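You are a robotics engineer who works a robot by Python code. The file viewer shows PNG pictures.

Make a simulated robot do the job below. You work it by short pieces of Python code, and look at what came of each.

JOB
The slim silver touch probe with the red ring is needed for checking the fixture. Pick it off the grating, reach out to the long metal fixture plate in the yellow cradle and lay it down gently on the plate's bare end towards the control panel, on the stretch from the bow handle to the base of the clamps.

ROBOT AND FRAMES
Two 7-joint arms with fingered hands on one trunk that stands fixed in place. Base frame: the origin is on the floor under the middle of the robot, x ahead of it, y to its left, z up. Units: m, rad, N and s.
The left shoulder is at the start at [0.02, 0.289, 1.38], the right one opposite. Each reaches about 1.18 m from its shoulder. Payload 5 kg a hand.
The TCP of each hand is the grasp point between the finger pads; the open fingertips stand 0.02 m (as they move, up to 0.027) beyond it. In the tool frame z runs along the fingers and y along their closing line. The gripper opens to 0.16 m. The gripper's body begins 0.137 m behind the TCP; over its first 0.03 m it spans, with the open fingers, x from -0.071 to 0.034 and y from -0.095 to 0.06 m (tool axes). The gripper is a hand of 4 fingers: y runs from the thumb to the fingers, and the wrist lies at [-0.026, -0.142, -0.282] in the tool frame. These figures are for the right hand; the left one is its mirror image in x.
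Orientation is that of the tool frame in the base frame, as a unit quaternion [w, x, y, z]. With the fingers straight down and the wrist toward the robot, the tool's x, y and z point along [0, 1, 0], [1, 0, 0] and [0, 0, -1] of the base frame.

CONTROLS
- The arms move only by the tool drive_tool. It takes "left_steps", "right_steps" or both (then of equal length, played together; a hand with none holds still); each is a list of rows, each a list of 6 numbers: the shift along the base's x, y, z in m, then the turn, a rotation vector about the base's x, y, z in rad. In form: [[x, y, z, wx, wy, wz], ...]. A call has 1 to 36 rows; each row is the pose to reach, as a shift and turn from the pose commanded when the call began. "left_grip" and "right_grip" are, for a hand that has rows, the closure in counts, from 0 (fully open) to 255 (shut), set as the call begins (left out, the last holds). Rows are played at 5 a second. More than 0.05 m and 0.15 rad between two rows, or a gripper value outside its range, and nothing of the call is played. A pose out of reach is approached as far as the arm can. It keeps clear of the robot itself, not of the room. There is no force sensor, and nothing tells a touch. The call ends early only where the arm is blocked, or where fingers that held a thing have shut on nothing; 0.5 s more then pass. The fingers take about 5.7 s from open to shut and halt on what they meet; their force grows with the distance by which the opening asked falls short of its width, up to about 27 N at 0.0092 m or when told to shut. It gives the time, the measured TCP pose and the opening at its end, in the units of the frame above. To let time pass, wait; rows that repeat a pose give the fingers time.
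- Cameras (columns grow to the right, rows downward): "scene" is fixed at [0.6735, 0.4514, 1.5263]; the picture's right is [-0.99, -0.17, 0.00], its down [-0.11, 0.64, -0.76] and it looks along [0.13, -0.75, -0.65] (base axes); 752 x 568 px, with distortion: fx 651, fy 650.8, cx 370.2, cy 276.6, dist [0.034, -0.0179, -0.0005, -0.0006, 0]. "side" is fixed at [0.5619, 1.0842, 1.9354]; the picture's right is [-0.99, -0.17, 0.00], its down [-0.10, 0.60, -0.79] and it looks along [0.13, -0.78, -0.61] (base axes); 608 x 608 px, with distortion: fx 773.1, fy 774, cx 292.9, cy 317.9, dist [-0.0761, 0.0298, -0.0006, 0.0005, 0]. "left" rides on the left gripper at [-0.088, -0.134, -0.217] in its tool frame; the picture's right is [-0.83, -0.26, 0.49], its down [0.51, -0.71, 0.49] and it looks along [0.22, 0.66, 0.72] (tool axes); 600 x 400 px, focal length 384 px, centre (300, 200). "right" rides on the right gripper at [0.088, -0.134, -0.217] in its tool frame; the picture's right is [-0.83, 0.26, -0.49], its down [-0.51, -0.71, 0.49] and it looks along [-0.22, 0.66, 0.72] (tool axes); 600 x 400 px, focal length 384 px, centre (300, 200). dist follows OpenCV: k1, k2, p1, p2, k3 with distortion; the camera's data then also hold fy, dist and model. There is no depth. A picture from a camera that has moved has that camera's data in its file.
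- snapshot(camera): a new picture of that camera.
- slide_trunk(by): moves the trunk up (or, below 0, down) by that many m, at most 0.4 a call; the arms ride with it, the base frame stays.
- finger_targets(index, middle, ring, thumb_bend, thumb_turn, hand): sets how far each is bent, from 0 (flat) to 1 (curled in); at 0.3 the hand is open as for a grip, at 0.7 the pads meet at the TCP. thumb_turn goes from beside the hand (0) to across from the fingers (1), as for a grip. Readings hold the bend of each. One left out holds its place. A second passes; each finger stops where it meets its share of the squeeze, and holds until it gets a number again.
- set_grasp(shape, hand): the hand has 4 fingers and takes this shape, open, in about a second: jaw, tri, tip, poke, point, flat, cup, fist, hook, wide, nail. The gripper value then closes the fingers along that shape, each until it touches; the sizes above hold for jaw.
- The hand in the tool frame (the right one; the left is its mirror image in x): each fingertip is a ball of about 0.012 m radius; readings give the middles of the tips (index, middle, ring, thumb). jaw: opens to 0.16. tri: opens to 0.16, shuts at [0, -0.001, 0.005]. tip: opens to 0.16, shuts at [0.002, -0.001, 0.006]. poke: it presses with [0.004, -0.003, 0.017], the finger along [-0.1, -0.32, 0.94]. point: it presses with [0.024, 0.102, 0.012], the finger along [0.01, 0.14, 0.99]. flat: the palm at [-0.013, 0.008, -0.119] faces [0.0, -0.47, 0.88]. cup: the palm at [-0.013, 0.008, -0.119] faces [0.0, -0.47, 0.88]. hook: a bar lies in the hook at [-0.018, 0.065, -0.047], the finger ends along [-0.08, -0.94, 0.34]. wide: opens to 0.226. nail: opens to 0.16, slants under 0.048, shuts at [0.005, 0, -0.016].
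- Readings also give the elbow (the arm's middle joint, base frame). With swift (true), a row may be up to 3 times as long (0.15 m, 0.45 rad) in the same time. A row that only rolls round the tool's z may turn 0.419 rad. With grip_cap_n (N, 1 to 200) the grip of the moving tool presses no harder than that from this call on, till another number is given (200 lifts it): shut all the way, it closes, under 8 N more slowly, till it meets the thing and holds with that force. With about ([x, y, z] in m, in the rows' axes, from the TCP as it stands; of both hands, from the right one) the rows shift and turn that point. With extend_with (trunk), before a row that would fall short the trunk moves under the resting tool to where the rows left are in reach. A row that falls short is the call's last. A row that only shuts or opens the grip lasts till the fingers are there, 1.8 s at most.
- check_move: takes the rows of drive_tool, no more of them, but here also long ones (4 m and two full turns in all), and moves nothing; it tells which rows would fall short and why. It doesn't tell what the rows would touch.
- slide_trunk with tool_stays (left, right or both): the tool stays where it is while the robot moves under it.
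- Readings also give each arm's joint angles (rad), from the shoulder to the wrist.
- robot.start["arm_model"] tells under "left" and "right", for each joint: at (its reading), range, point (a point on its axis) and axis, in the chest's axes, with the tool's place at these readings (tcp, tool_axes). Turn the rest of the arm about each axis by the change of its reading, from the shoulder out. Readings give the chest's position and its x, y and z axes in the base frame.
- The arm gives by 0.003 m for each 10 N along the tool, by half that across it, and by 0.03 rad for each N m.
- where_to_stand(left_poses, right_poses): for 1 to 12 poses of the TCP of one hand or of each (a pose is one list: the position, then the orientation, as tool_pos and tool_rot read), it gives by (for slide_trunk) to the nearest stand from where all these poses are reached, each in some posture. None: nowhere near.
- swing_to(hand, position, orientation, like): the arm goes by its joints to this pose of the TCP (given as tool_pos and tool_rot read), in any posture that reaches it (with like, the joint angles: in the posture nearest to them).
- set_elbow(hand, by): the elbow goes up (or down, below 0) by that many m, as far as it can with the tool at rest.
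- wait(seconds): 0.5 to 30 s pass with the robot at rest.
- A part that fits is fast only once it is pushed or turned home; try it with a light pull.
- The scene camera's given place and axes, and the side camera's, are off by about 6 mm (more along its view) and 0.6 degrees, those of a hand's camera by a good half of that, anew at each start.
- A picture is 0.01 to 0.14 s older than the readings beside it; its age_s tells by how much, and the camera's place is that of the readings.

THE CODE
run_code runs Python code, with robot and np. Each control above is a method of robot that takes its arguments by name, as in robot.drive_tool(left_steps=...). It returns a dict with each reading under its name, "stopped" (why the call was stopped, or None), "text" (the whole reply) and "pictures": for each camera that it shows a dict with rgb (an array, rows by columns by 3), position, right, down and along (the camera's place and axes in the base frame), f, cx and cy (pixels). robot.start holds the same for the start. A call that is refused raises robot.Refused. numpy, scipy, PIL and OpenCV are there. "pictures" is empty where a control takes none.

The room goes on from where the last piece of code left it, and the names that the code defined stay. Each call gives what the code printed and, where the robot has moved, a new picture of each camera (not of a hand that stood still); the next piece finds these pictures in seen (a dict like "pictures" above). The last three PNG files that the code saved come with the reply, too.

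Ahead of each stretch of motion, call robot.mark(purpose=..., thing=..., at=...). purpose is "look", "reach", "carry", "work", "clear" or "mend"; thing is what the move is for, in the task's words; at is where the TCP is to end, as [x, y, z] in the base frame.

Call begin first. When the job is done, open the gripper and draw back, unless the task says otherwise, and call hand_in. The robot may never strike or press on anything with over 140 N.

Request:
begin()

```text
The code runs in /workdir/runs/start0.
time: 0.0
left_tool_pos: [0.6756, 0.1514, 1.1609]
left_tool_rot: [-0.002, 0.707, 0.707, 0.0]
left_gripper_width: 0.1594
left_shape: jaw
left_bend: [0.3, 0.3, 0.3, 0.3, 0.97]
left_fingertips: [[-0.0111, 0.0905, 0.0047], [0.0184, 0.0922, 0.0053], [0.0473, 0.0932, 0.0002], [0.0003, -0.093, 0.0033]]
left_joint angles: [2.679, -0.216, 0.106, 2.016, 0.401, 0.0, -0.161]
left_elbow: [0.246, 0.1904, 1.757]
right_tool_pos: [0.7431, -0.4391, 1.1532]
right_tool_rot: [-0.001, 0.707, 0.707, -0.001]
right_gripper_width: 0.1595
right_shape: jaw
right_bend: [0.3, 0.3, 0.3, 0.3, 0.97]
right_fingertips: [[0.0118, 0.0915, 0.0054], [-0.0195, 0.092, 0.0067], [-0.0478, 0.0935, -0.0001], [0.0004, -0.0923, 0.0029]]
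right_joint angles: [2.562, 0.34, -0.094, 1.768, -0.19, -0.124, -0.164]
right_elbow: [0.2763, -0.4405, 1.7142]
trunk travel left (down, up): [-0.381, 0.309]
chest position: [0.0107, -0.0024, 1.3792]
chest axes: [[1.0, -0.0002, -0.0075], [0.0002, 1.0, 0.0021], [0.0075, -0.0021, 1.0]]
at 0 s; pictures: scene, right, left, side
```

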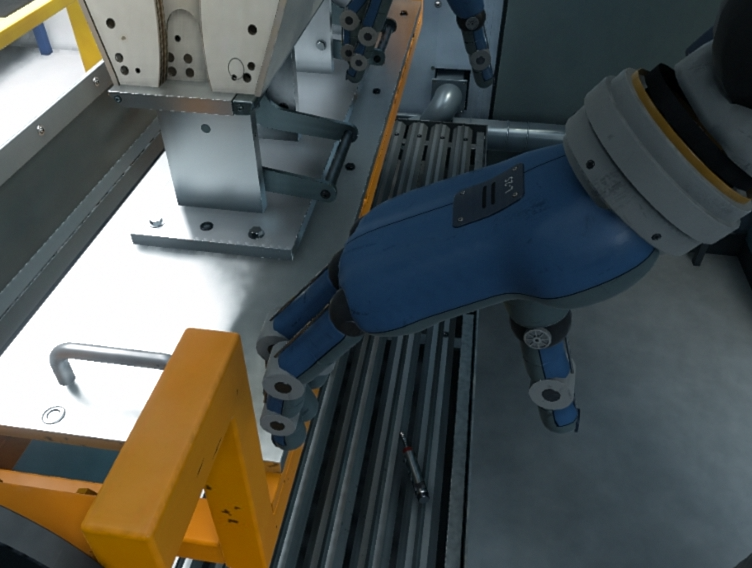

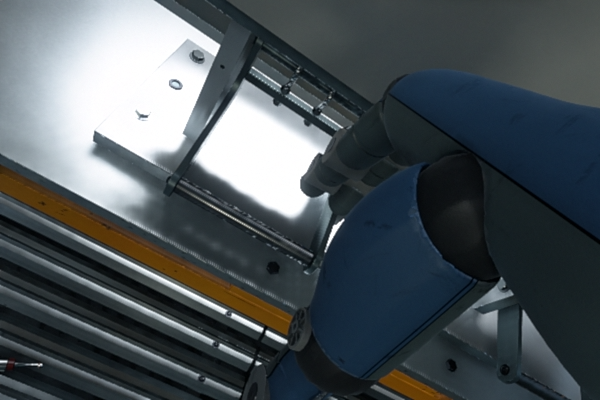

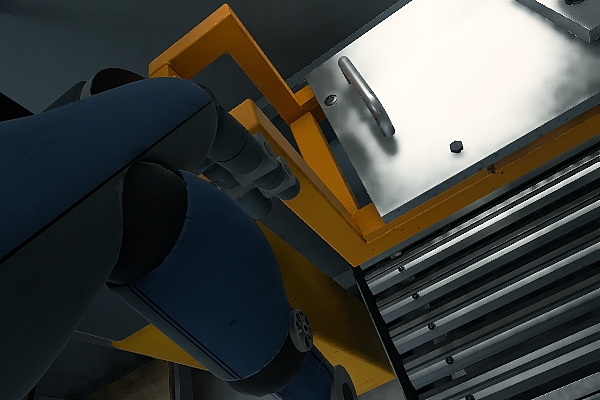

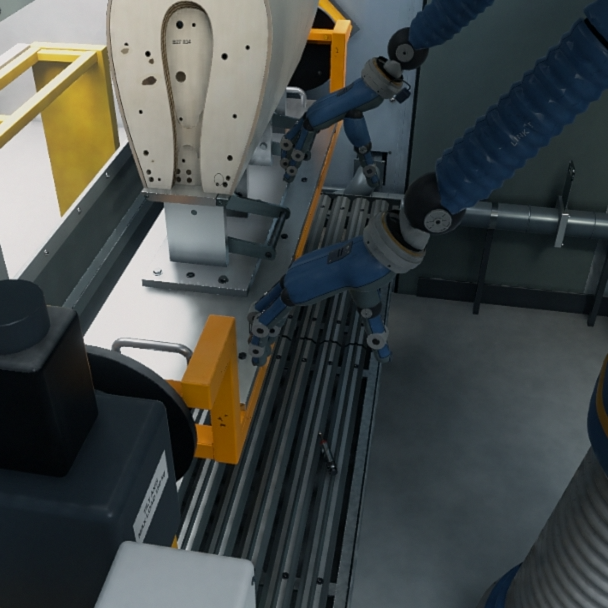

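```python
import cv2, os
from PIL import Image
st=robot.start
print(st.keys())
P=st['pictures']
for k,v in P.items():
    print(k,{a:(b if a!='rgb' else b.shape) for a,b in v.items()})
print(st['arm_model'])
def crop(pic,x0,y0,x1,y1,s,name,gamma=1.0):
    im=pic['rgb'][y0:y1,x0:x1]
    im=cv2.resize(im,None,fx=s,fy=s,interpolation=cv2.INTER_CUBIC)
    if gamma!=1: im=(255*(im/255.)**gamma).astype(np.uint8)
    Image.fromarray(im).save(name)
crop(P['scene'],370,410,470,520,8,'a.png',0.7)
crop(P['side'],290,410,370,490,10,'b.png',0.7)
crop(P['right'],0,330,100,400,8,'c.png',0.7)
```

```text
dict_keys(['stopped', 'text', 'time', 'left_tool_pos', 'left_tool_rot', 'left_gripper_width', 'left_shape', 'left_bend', 'left_fingertips', 'left_joint angles', 'left_elbow', 'right_tool_pos', 'right_tool_rot', 'right_gripper_width', 'right_shape', 'right_bend', 'right_fingertips', 'right_joint angles', 'right_elbow', 'trunk travel left (down, up)', 'chest position', 'chest axes', 'pictures', 'arm_model'])
scene {'position': array([0.6735, 0.4514, 1.5263]), 'right': array([-0.9862, -0.1655,  0.    ]), 'down': array([-0.1071,  0.6383, -0.7623]), 'along': array([ 0.1262, -0.7518, -0.6472]), 'f': 651.0, 'cx': 370.2, 'cy': 276.6, 'fy': 650.8, 'dist': array([ 0.034 , -0.0179, -0.0005, -0.0006,  0.    ]), 'model': 'radial', 'age_s': 0.052, 'rgb': (568, 752, 3)}
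right {'position': array([ 0.6096, -0.3501,  1.3695]), 'right': array([ 0.2579, -0.836 ,  0.4844]), 'down': array([-0.7104, -0.5039, -0.4913]), 'along': array([ 0.6548, -0.2174, -0.7238]), 'f': 384.0, 'cx': 300.0, 'cy': 200.0, 'age_s': 0.02, 'rgb': (400, 600, 3)}
left {'position': array([0.5411, 0.0633, 1.3782]), 'right': array([-0.2591, -0.8337, -0.4877]), 'down': array([-0.7101,  0.5067, -0.4889]), 'along': array([ 0.6547,  0.2196, -0.7233]), 'f': 384.0, 'cx': 300.0, 'cy': 200.0, 'age_s': 0.04, 'rgb': (400, 600, 3)}
side {'position': array([0.5619, 1.0842, 1.9354]), 'right': array([-0.9856, -0.1691,  0.    ]), 'down': array([-0.1028,  0.5991, -0.794 ]), 'along': array([ 0.1343, -0.7826, -0.6079]), 'f': 773.1, 'cx': 292.9, 'cy': 317.9, 'fy': 774.0, 'dist': array([-0.0761,  0.0298, -0.0006,  0.0005,  0.    ]), 'model': 'radial', 'age_s': 0.036, 'rgb': (608, 608, 3)}
{'left': {'at': [2.67943, -0.21607, 0.10612, 2.01551, 0.40073, -0.00017, -0.1604], 'range': [[-1.15192, 2.96706], [-0.40143, 2.56563], [-2.56563, 2.56563], [0.03491, 2.51327], [-2.86234, 2.86234], [-2.00713, 2.00713], [-3.00197, 3.00197]], 'point': [[0.0097, 0.2111, 0.0006], [0.0097, 0.292, 0.0004], [0.0673, 0.2635, 0.1182], [0.2322, 0.1933, 0.3772], [0.3397, 0.1847, 0.2935], [0.5117, 0.184, 0.0716], [0.5454, 0.1838, 0.0282]], 'axis': [[0.0, -1.0, 0.0021], [-0.8984, 0.0009, 0.4392], [-0.429, 0.2125, -0.8779], [0.1887, 0.9716, 0.143], [-0.6129, 0.0028, 0.7902], [0.1256, -0.9869, 0.1009], [-0.6128, 0.0028, 0.7903]], 'slides': [False, False, False, False, False, False, False], 'tcp': [0.658, 0.1566, -0.2082], 'tool_axes': [[0.0007, 1.0, -0.003], [0.9999, -0.0006, 0.0138], [0.0138, -0.003, -0.9999]]}, 'right': {'at': [2.56232, 0.34016, -0.09355, 1.76767, -0.18972, -0.12427, -0.16354], 'range': [[-1.15192, 2.96706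], [-0.40143, 2.56563], [-2.56563, 2.56563], [0.03491, 2.51327], [-2.86234, 2.86234], [-2.00713, 2.00713], [-3.00197, 3.00197]], 'point': [[0.0097, -0.2053, 0.0014], [0.0097, -0.2862, 0.0016], [0.0781, -0.3307, 0.1081], [0.2662, -0.4377, 0.3369], [0.3822, -0.4526, 0.2663], [0.58, -0.4589, 0.0673], [0.6137, -0.4591, 0.0238]], 'axis': [[0.0, -1.0, 0.0021], [0.8409, -0.0012, -0.5411], [0.5101, -0.332, 0.7935], [0.2583, 0.9391, 0.2268], [0.7047, -0.0226, -0.7091], [-0.1291, -0.9869, -0.0968], [0.6128, -0.0026, -0.7902]], 'slides': [False, False, False, False, False, False, False], 'tcp': [0.7264, -0.4334, -0.2128], 'tool_axes': [[0.0004, 1.0, -0.003], [0.9999, -0.0004, 0.0139], [0.0139, -0.003, -0.9999]]}}
at 0 s; pictures: a.png, b.png, c.png
```

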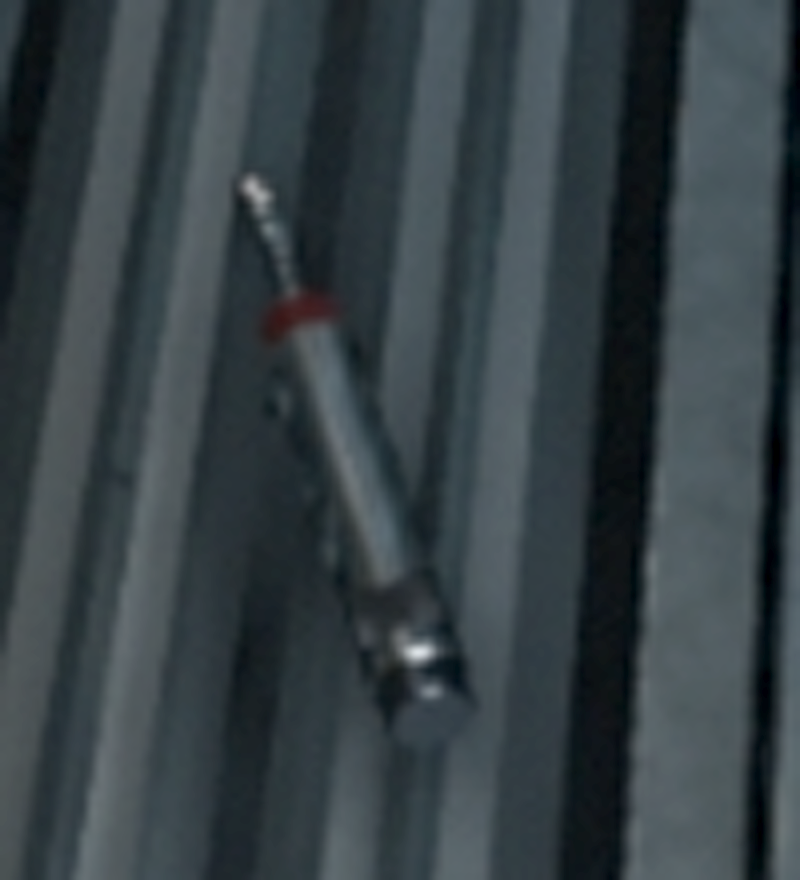

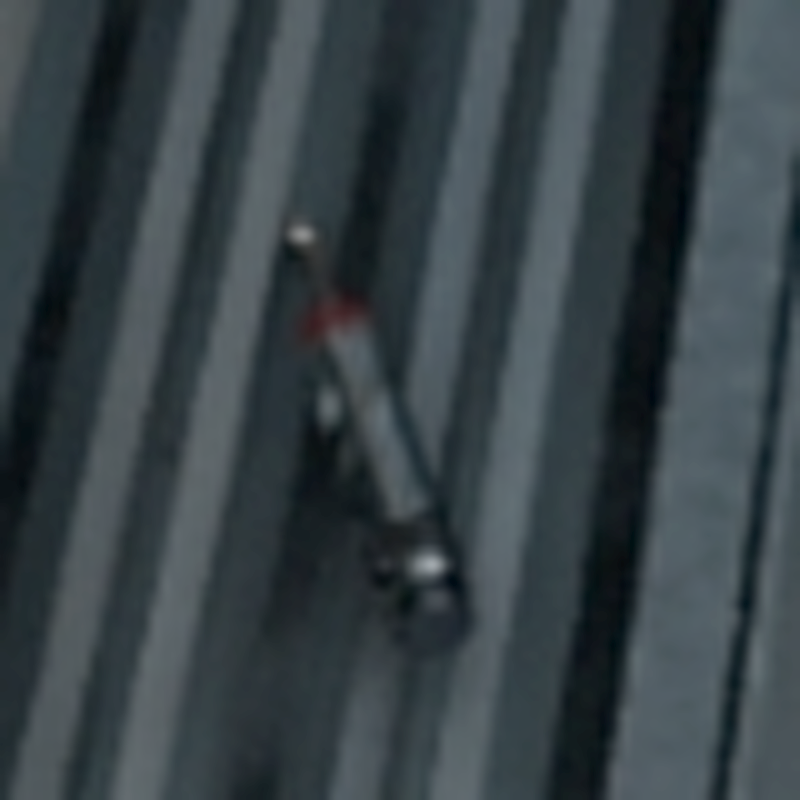

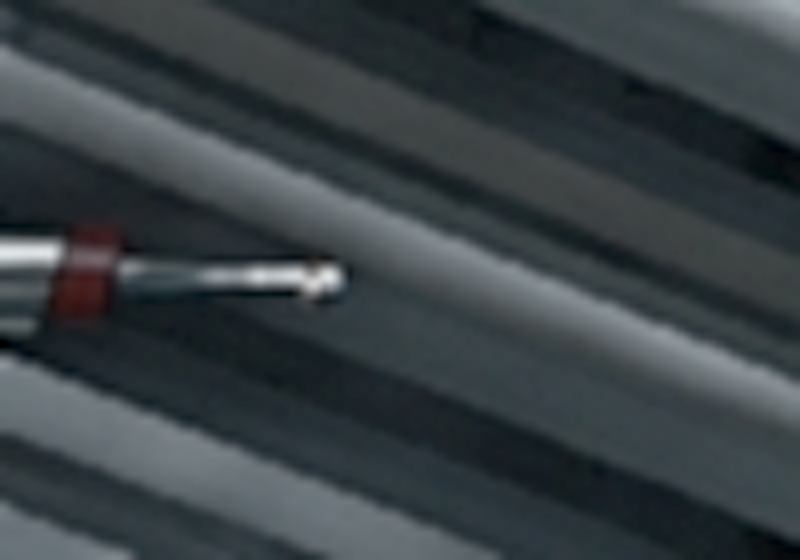

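```python
def K(p): return np.array([[p['f'],0,p['cx']],[0,p.get('fy',p['f']),p['cy']],[0,0,1.]])
def Rm(p): return np.array([p['right'],p['down'],p['along']])
def ray(p,u,v):
    d=p.get('dist'); 
    x=cv2.undistortPoints(np.array([[[u,v]]],float),K(p),None if d is None else np.array(d,float))[0,0]
    r=Rm(p).T@np.array([x[0],x[1],1]); return np.array(p['position'],float),r/np.linalg.norm(r)
def proj(p,X):
    X=np.atleast_2d(X).astype(float); c=(X-p['position'])@Rm(p).T
    d=p.get('dist')
    return cv2.projectPoints(c,np.zeros(3),np.zeros(3),K(p),None if d is None else np.array(d,float))[0][:,0]
def tri(obs):
    A=np.zeros((3,3));b=np.zeros(3)
    for p,u,v in obs:
        o,r=ray(p,u,v);M=np.eye(3)-np.outer(r,r);A+=M;b+=M@o
    X=np.linalg.solve(A,b)
    return X,[np.round(proj(p,X)[0]-[u,v],1) for p,u,v in obs]
def onz(p,u,v,z):
    o,r=ray(p,u,v); return o+r*(z-o[2])/r[2]
np.set_printoptions(precision=4,suppress=True)
S,D,Rr,L=P['scene'],P['side'],P['right'],P['left']
def cc(x0,y0,s,u,v): return (x0+(u+.5)/s-.5,y0+(v+.5)/s-.5)
tip=[(S,*cc(370,410,8,254,190)),(D,*cc(290,410,10,300,236)),(Rr,*cc(0,330,8,322,279))]
ring=[(S,*cc(370,410,8,303,320)),(D,*cc(290,410,10,335,322)),(Rr,*cc(0,330,8,88,275))]
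end=[(S,*cc(370,410,8,432,718)),(D,*cc(290,410,10,434,622))]
for n,o in (('tip',tip),('ring',ring),('end',end)): print(n,tri(o), tri(o[:2]))
crop(S,0,150,376,500,3,'a.png')
crop(D,60,220,330,470,4,'b.png')
crop(L,270,0,600,270,3.5,'c.png')
```

```text
tip (array([ 0.7291, -0.2636,  0.5395]), [array([3.8, 3. ]), array([-1.4, -1.5]), array([ 2.2, -2. ])]) (array([ 0.7359, -0.3098,  0.4855]), [array([ 2.4, -0.3]), array([-1.8,  0.2])])
ring (array([ 0.7139, -0.2261,  0.5486]), [array([3.8, 2.4]), array([-0.8, -1. ]), array([ 2.8, -2.8])]) (array([ 0.7193, -0.2577,  0.5106]), [array([ 2.1, -0.3]), array([-1.6,  0.2])])
end (array([ 0.6807, -0.1599,  0.5152]), [array([ 1.7, -0.3]), array([-1.2,  0.2])]) (array([ 0.6807, -0.1599,  0.5152]), [array([ 1.7, -0.3]), array([-1.2,  0.2])])
at 0 s; pictures: a.png, b.png, c.png
```

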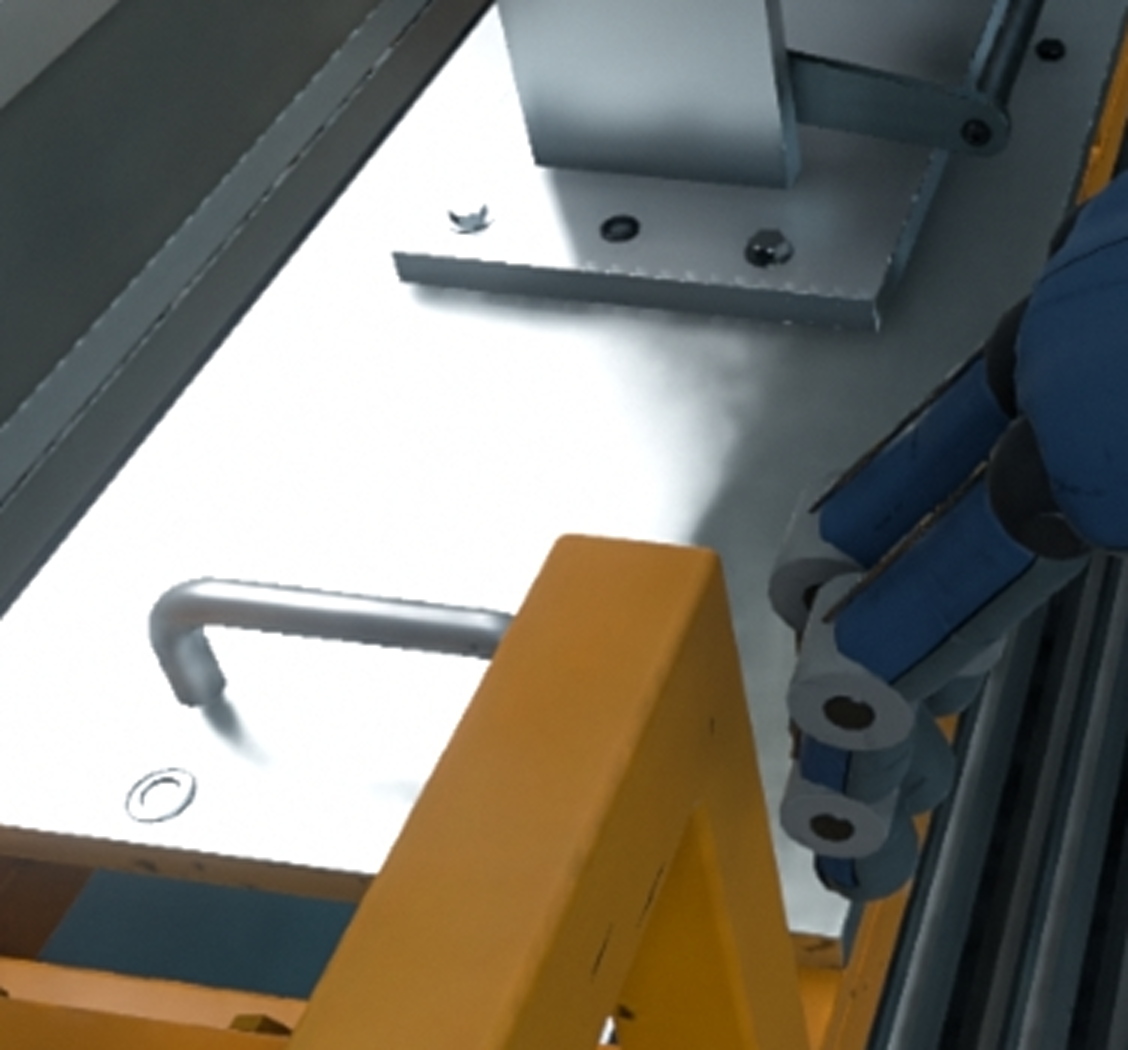

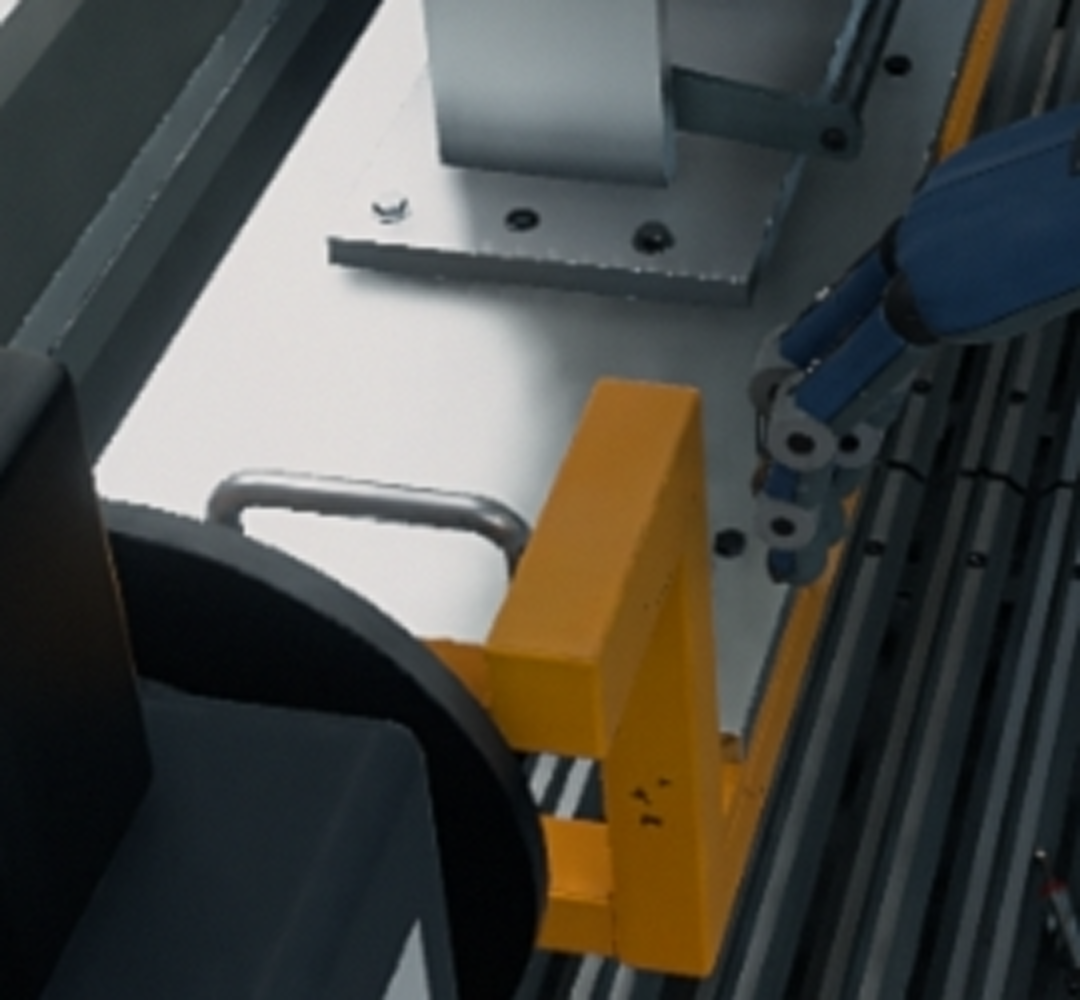

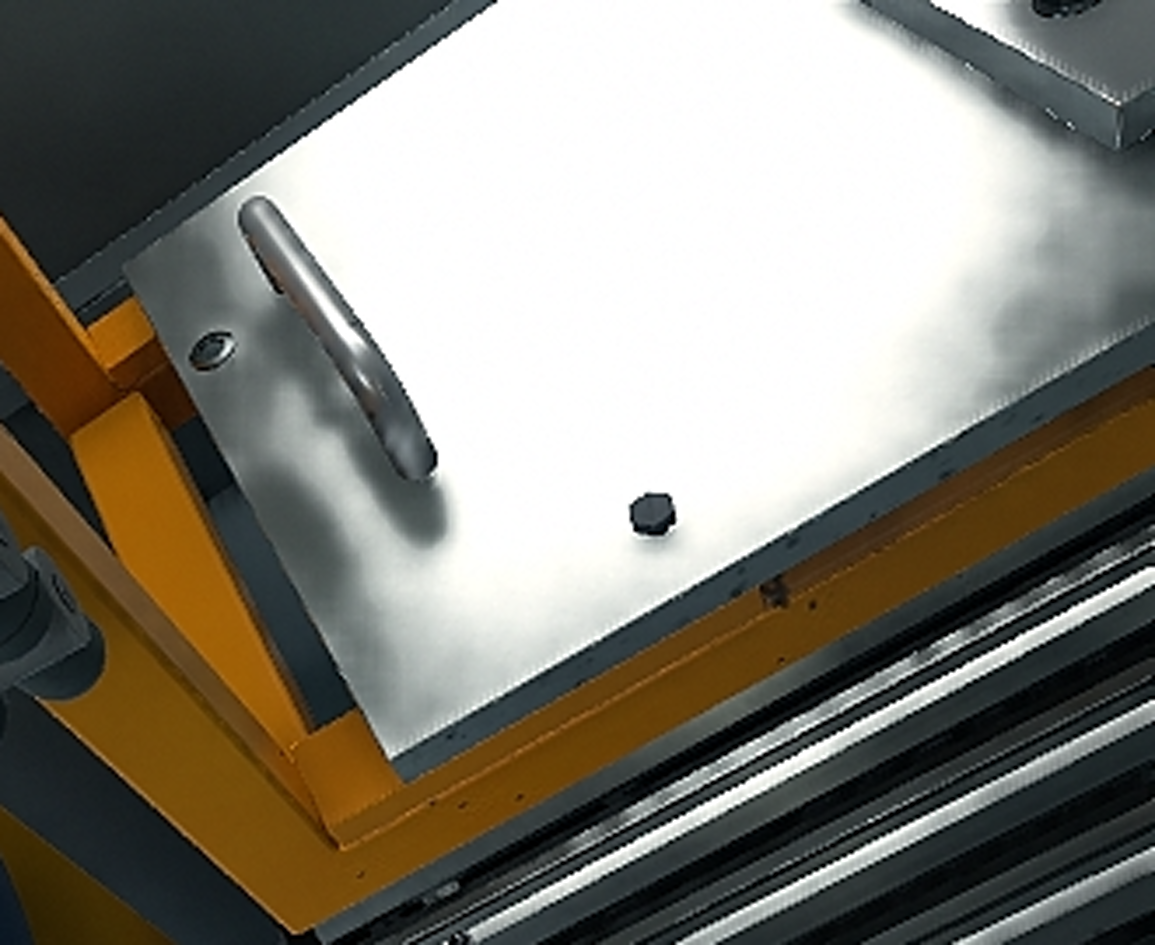

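```python
crop(Rr,60,0,360,300,4,'a.png',0.8)
crop(Rr,0,200,320,400,4,'b.png',0.6)
crop(L,340,150,600,400,4.5,'c.png',0.6)
```

```text
at 0 s; pictures: a.png, b.png, c.png
```

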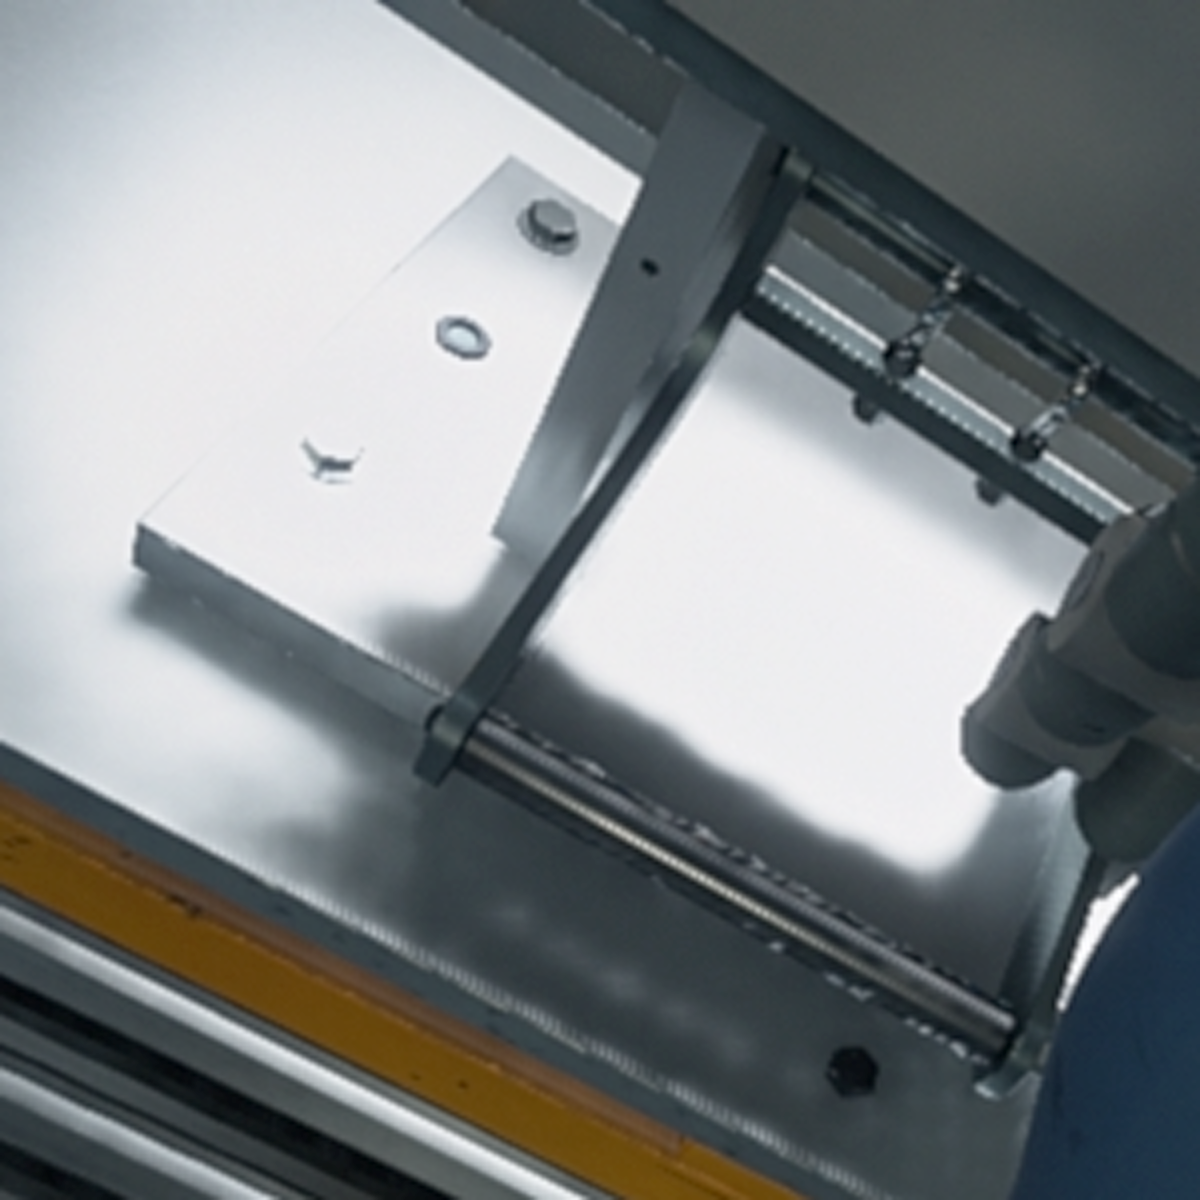

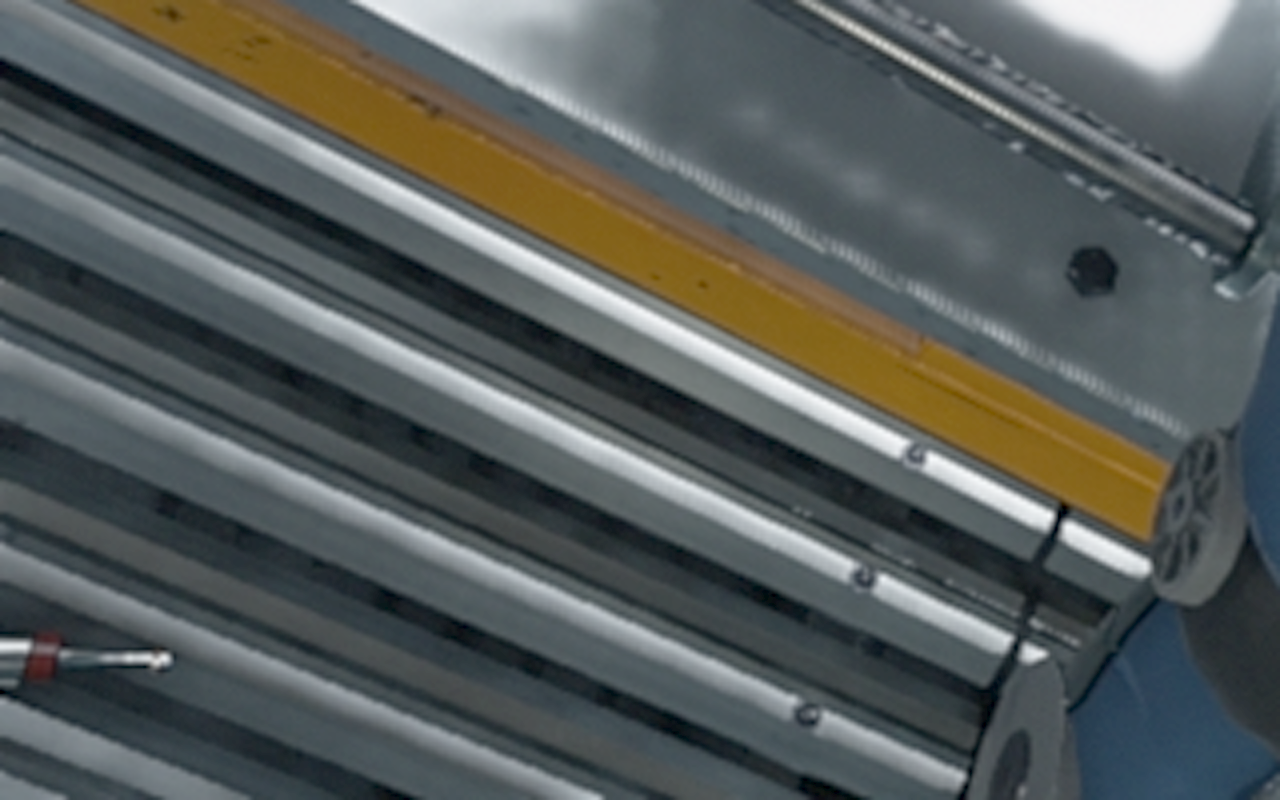

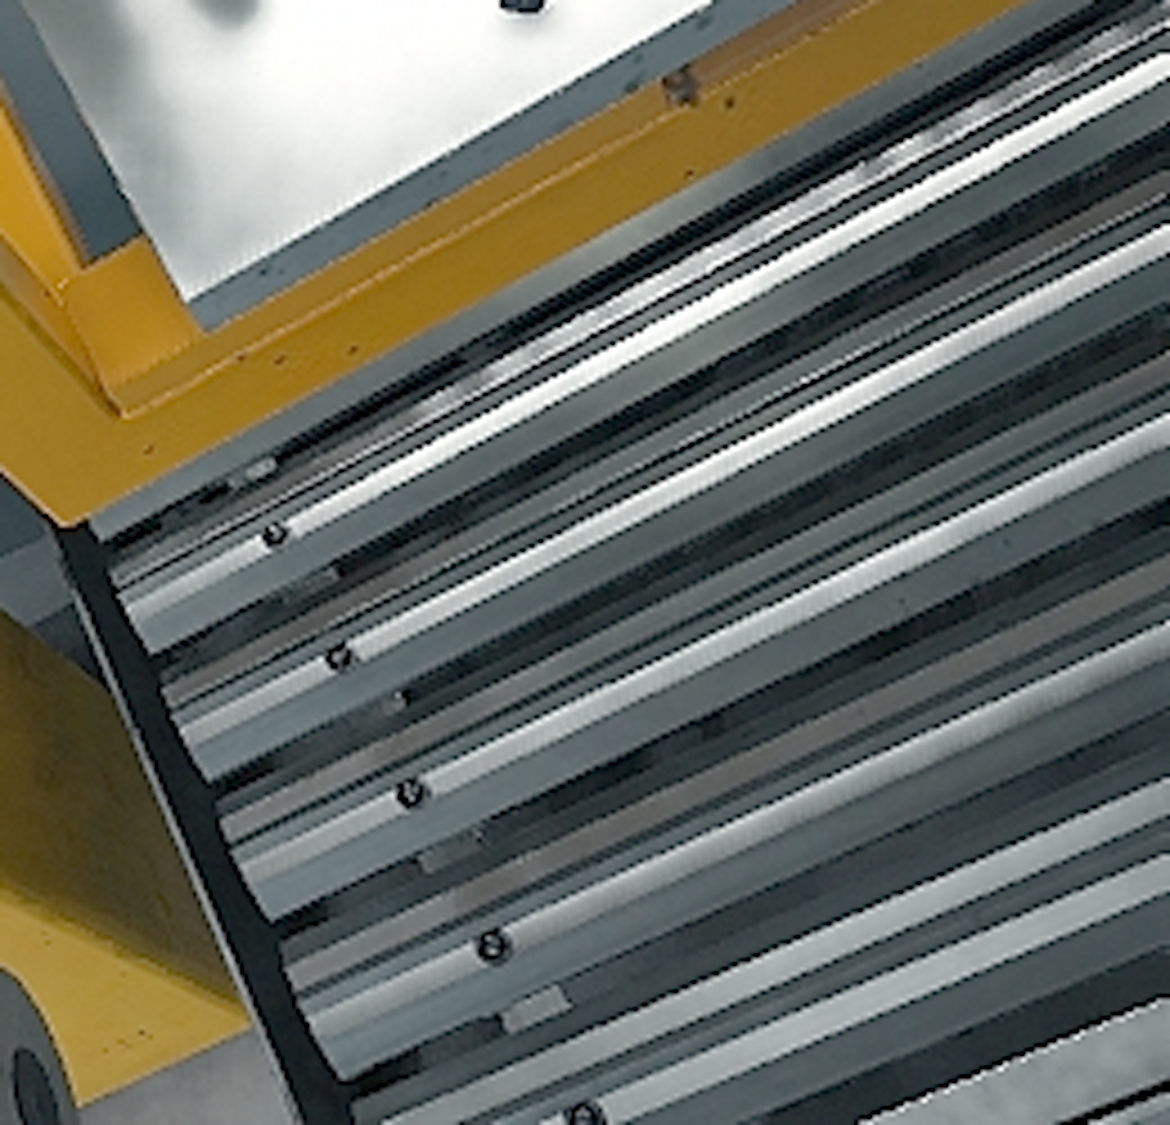

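```python
crop(S,250,300,520,568,4,'a.png',0.6)
crop(D,170,300,410,608,4,'b.png',0.6)
crop(S,220,0,520,270,4,'c.png',0.7)
```

```text
at 0 s; pictures: a.png, b.png, c.png
```

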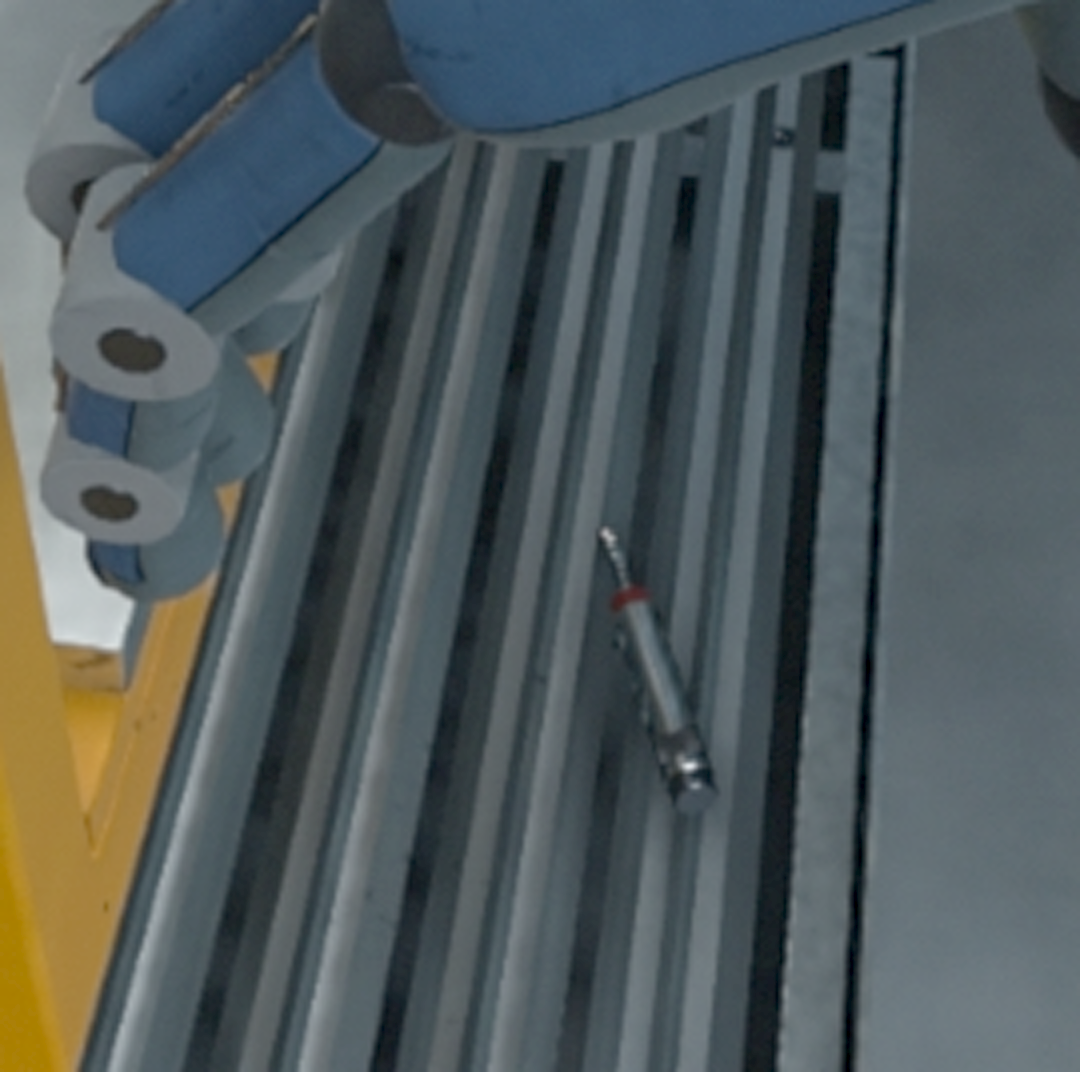

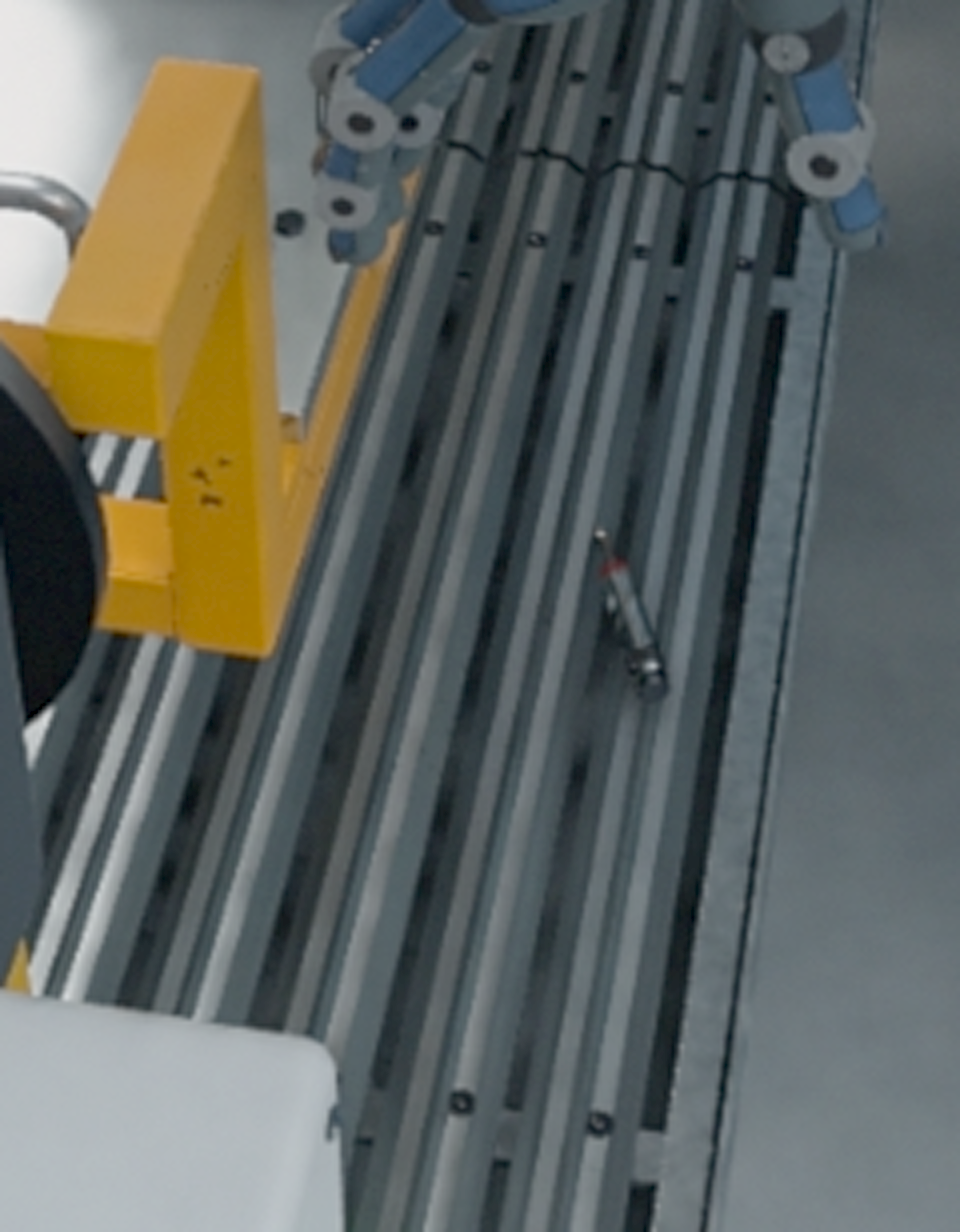

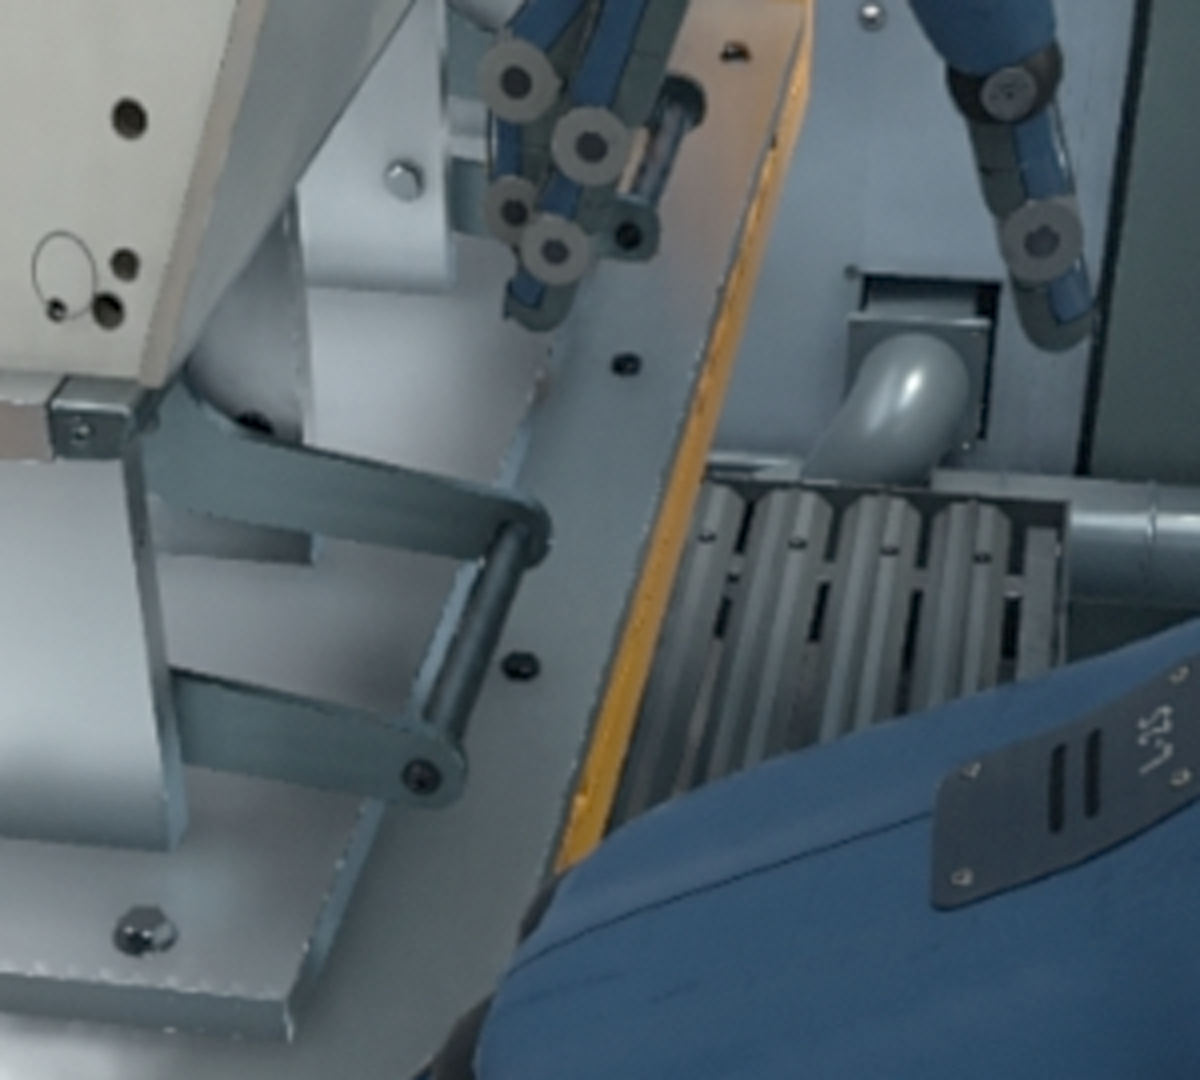

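```python
from scipy.optimize import least_squares
from scipy.spatial.transform import Rotation as Rot
CR={'S1':('S',0,150,3),'D1':('D',60,220,4),'L1':('L',270,0,3.5),'R1':('R',60,0,4),'R2':('R',0,200,4),'L2':('L',340,150,4.5),'S2':('S',250,300,4),'D2':('D',170,300,4),'S3':('S',220,0,4),
'S0':('S',370,410,8),'D0':('D',290,410,10),'R0':('R',0,330,8)}
LM={
'cb_near_top':[('S1',877,300),('D1',752,282),('L1',1119,105),('R1',141,523)],
'cb_near_bot':[('S1',877,331),('D1',750,306),('L1',1119,149),('R1',137,563)],
'cb_far_top':[('S1',393,253),('D1',329,238),('R1',511,155)],
'hole':[('S1',620,228),('D1',521,219),('R1',463,337)],
'boltfar':[('S1',468,215),('D1',390,207),('R1',550,222)],
'bb2':[('S1',1050,48),('D1',897,65),('R1',852,1071)],
'bb1':[('D1',730,543),('L1',653,513)],
'pc_top':[('S1',843,937),('D1',742,735),('L1',391,761)],
'pc_bot':[('S1',843,968),('D1',741,760),('L1',405,782)],
'ringhole':[('S1',161,795),('L1',212,350)],
'g3':[('D2',536,239),('R2',807,714)],
'g4':[('D2',434,228),('R2',863,577)],
'g1':[('D2',744,263),('S2',783,136)],
'h1':[('D2',599,1124),('L2',583,1118)],
'h2':[('D2',461,1103),('L2',492,944)],
'tip':[('S0',254,190),('D0',300,236),('R0',322,279)],
'ring':[('S0',303,320),('D0',335,322),('R0',88,275)],
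'end':[('S0',432,718),('D0',434,622)],
'ycorner':[('D2',270,657),('L2',68,527)],
'yin':[('S2',93,855),('L2',125,416)],
'levbolt':[('S3',421,776),('D1',833,139),('R1',432,718)],
}
CAM={'S':S,'D':D,'L':L,'R':Rr}
def corr(p,d):
    q=dict(p); Q=Rot.from_rotvec(d[3:]).as_matrix()
    q['position']=p['position']+d[:3]
    for k in('right','down','along'): q[k]=Q@p[k]
    return q
def obs_of(n,C=CAM): return [(C[CR[c][0]],*cc(*CR[c][1:],u,v)) for c,u,v in LM[n]]
names=list(LM); cn=list(CAM)
X0=np.array([tri(obs_of(n))[0] for n in names])
sig={'S':(0.004,0.007),'D':(0.004,0.007),'L':(0.0022,0.004),'R':(0.0022,0.004)}
def res(z):
    C={k:corr(CAM[k],z[6*i:6*i+6]) for i,k in enumerate(cn)}
    X=z[24:].reshape(-1,3); r=[]
    for i,k in enumerate(cn): r+=list(z[6*i:6*i+3]/sig[k][0])+list(z[6*i+3:6*i+6]/sig[k][1])
    for n,x in zip(names,X):
        for p,u,v in obs_of(n,C): r+=list((proj(p,x)[0]-[u,v])/0.5)
    return np.array(r)
sol=least_squares(res,np.r_[np.zeros(24),X0.ravel()],loss='soft_l1',f_scale=2)
z=sol.x; C={k:corr(CAM[k],z[6*i:6*i+6]) for i,k in enumerate(cn)}
cov=np.linalg.inv(sol.jac.T@sol.jac); sd=np.sqrt(np.diag(cov))[24:].reshape(-1,3)
print(z[:24].reshape(4,6))
for n,x,s in zip(names,z[24:].reshape(-1,3),sd): print(n,x,s,[np.round(proj(p,x)[0]-[u,v],1) for p,u,v in obs_of(n,C)])
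```

```text
[[-0.006   0.0076  0.0107  0.0026 -0.0012 -0.0087]
 [ 0.0001 -0.0023 -0.0042 -0.0021  0.0018  0.0018]
 [ 0.0006  0.0001 -0.      0.0043  0.0009 -0.0013]
 [ 0.0009 -0.0012 -0.0008 -0.0047  0.0002 -0.0002]]
cb_near_top [ 0.8845 -0.2167  0.988 ] [0.0024 0.0025 0.0028] [array([-0.5, -0.5]), array([-1. , -0.5]), array([0.3, 0.4]), array([-0.4,  0.3])]
cb_near_bot [ 0.8851 -0.2174  0.9694] [0.0024 0.0025 0.0029] [array([ 0.3, -0.6]), array([-0.4,  0.5]), array([-0.3, -0.1]), array([-0.1,  0.4])]
cb_far_top [ 1.1154 -0.2151  0.9885] [0.0031 0.0028 0.0032] [array([-0.2, -0.3]), array([0.1, 0.1]), array([-0.2,  0.2])]
hole [ 1.0161 -0.2469  0.9908] [0.0028 0.0027 0.003 ] [array([-0. ,  0.1]), array([0.4, 0.2]), array([ 0.3, -0.3])]
boltfar [ 1.0893 -0.2428  0.9932] [0.0031 0.0028 0.0031] [array([-0.1, -0.1]), array([0.2, 0.1]), array([-0.,  0.])]
bb2 [ 0.8503 -0.4686  0.9734] [0.0027 0.0033 0.0034] [array([0. , 0.1]), array([ 0.1, -0.1]), array([ 0.1, -0.1])]
bb1 [ 0.8515 -0.0263  0.9695] [0.0024 0.0022 0.0028] [array([0. , 0.1]), array([-0., -0.])]
pc_top [0.818  0.0968 0.9646] [0.0022 0.0022 0.0026] [array([-0.2,  0.1]), array([ 0.1, -0.4]), array([0.1, 0.2])]
pc_bot [0.8191 0.0973 0.9472] [0.0022 0.0022 0.0027] [array([ 0.1, -0.1]), array([0.1, 0.4]), array([-0.1, -0.2])]
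ringhole [1.073  0.0783 0.9673] [0.003  0.0025 0.0031] [array([0.1, 0.2]), array([-0. , -0.3])]
g3 [ 0.8104 -0.5381  0.5369] [0.0033 0.0053 0.0068] [array([-0.2, -0.1]), array([-0.1,  0.1])]
g4 [ 0.8822 -0.5373  0.5371] [0.0036 0.0054 0.0068] [array([-0.2, -0.1]), array([-0.1,  0.1])]
g1 [ 0.6642 -0.5351  0.5391] [0.0031 0.0173 0.0164] [array([ 0.1, -0. ]), array([-0.,  0.])]
h1 [0.6653 0.1482 0.5285] [0.0028 0.0031 0.0048] [array([-0.1, -0. ]), array([0. , 0.1])]
h2 [0.7384 0.1481 0.5286] [0.0029 0.0032 0.0048] [array([-0.1, -0.1]), array([0. , 0.1])]
tip [ 0.7262 -0.2675  0.5361] [0.0029 0.0037 0.0055] [array([0.1, 0.4]), array([-0.2, -0.5]), array([0. , 0.1])]
ring [ 0.7106 -0.2297  0.5444] [0.0028 0.0036 0.0053] [array([ 0.2, -0.1]), array([0.4, 0.3]), array([ 0.1, -0.4])]
end [ 0.6736 -0.131   0.5538] [0.0028 0.006  0.0083] [array([-0.2,  0. ]), array([ 0.3, -0.1])]
ycorner [0.8195 0.1715 0.8843] [0.0023 0.0024 0.0029] [array([-0.1, -0.1]), array([0. , 0.1])]
yin [0.8195 0.1322 0.9274] [0.0023 0.0022 0.0029] [array([0.1, 0.1]), array([-0. , -0.3])]
levbolt [ 0.8566 -0.3132  1.0178] [0.0024 0.0025 0.0028] [array([0.4, 0.4]), array([0.4, 0.2]), array([ 0.4, -0.5])]
at 0 s; pictures: none, as the robot has not moved
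```

```python
crop(D,230,0,450,220,5,'a.png',0.8)
crop(D,0,260,300,608,3,'b.png',0.6)
crop(L,0,0,420,400,2.5,'c.png',0.5)
for n,(c,u,v) in {'handle far foot':('S1',202,698),'handle near foot':('L1',418,468),'far corner':('L1',124,268),'far edge':('S1',250,310)}.items():
    print(n,onz(C[CR[c][0]],*cc(*CR[c][1:],u,v),0.967))
print('ytop',tri([(C['S'],*cc(0,150,3,718,550)),(C['D'],*cc(60,220,4,697,388)),(C['L'],249,100)]))
print('wood',tri([(C['S'],255,96),(C['D'],233,193)]),tri([(C['S'],113,85),(C['D'],143,189)]))
R0=np.array([[0,1,0],[1,0,0],[0,0,-1.]]).T
def quat(Rmat):
    q=Rot.from_matrix(Rmat).as_quat(); return [q[3],q[0],q[1],q[2]]
def Rz(a): return Rot.from_rotvec([0,0,a]).as_matrix()
yaw=np.arctan2(0.0526,0.1365); print(yaw)
q=quat(Rz(yaw)@R0)
print(robot.where_to_stand(right_poses=[[0.69,-0.18,0.54]+q,[0.69,-0.18,0.7]+q,[0.69,-0.15,1.05]+q,[0.95,-0.08,0.98]+q,[0.95,-0.08,1.05]+q])['text'])
p0=np.array(st['right_tool_pos'])
print(robot.check_move(right_steps=[list(np.array(p)-p0)+[0,0,a] for p,a in (([0.66,-0.36,1.05],0.1),([0.66,-0.2,0.72],yaw),([0.69,-0.18,0.54],yaw),([0.69,-0.18,0.7],yaw),([0.69,-0.15,1.05],yaw),([0.95,-0.08,1.05],yaw),([0.95,-0.08,0.98],yaw))])['text'])
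```

```text
handle far foot [1.0819 0.0337 0.967 ]
handle near foot [0.9335 0.031  0.967 ]
far corner [1.1732 0.0968 0.967 ]
far edge [ 1.1786 -0.1886  0.967 ]
ytop (array([0.8218, 0.1345, 1.1949]), [array([-4.8, -7.1]), array([-1.4, -3.6]), array([ 2.2, 14.8])])
wood (array([ 0.9047, -0.2111,  1.2144]), [array([ 1.8, -2.9]), array([-1.1,  1.7])]) (array([ 1.0973, -0.2418,  1.1949]), [array([-0.3,  1. ]), array([ 0.2, -0.6])])
0.3678118705414555
by: -0.1
every row is in reach
right fingertips at the last pose, as now bent (base frame): [[1.03, -0.035, 0.976], [1.042, -0.063, 0.975], [1.053, -0.089, 0.981], [0.862, -0.111, 0.978]]
at 0 s; pictures: scene, side, a.png, b.png, c.png
```

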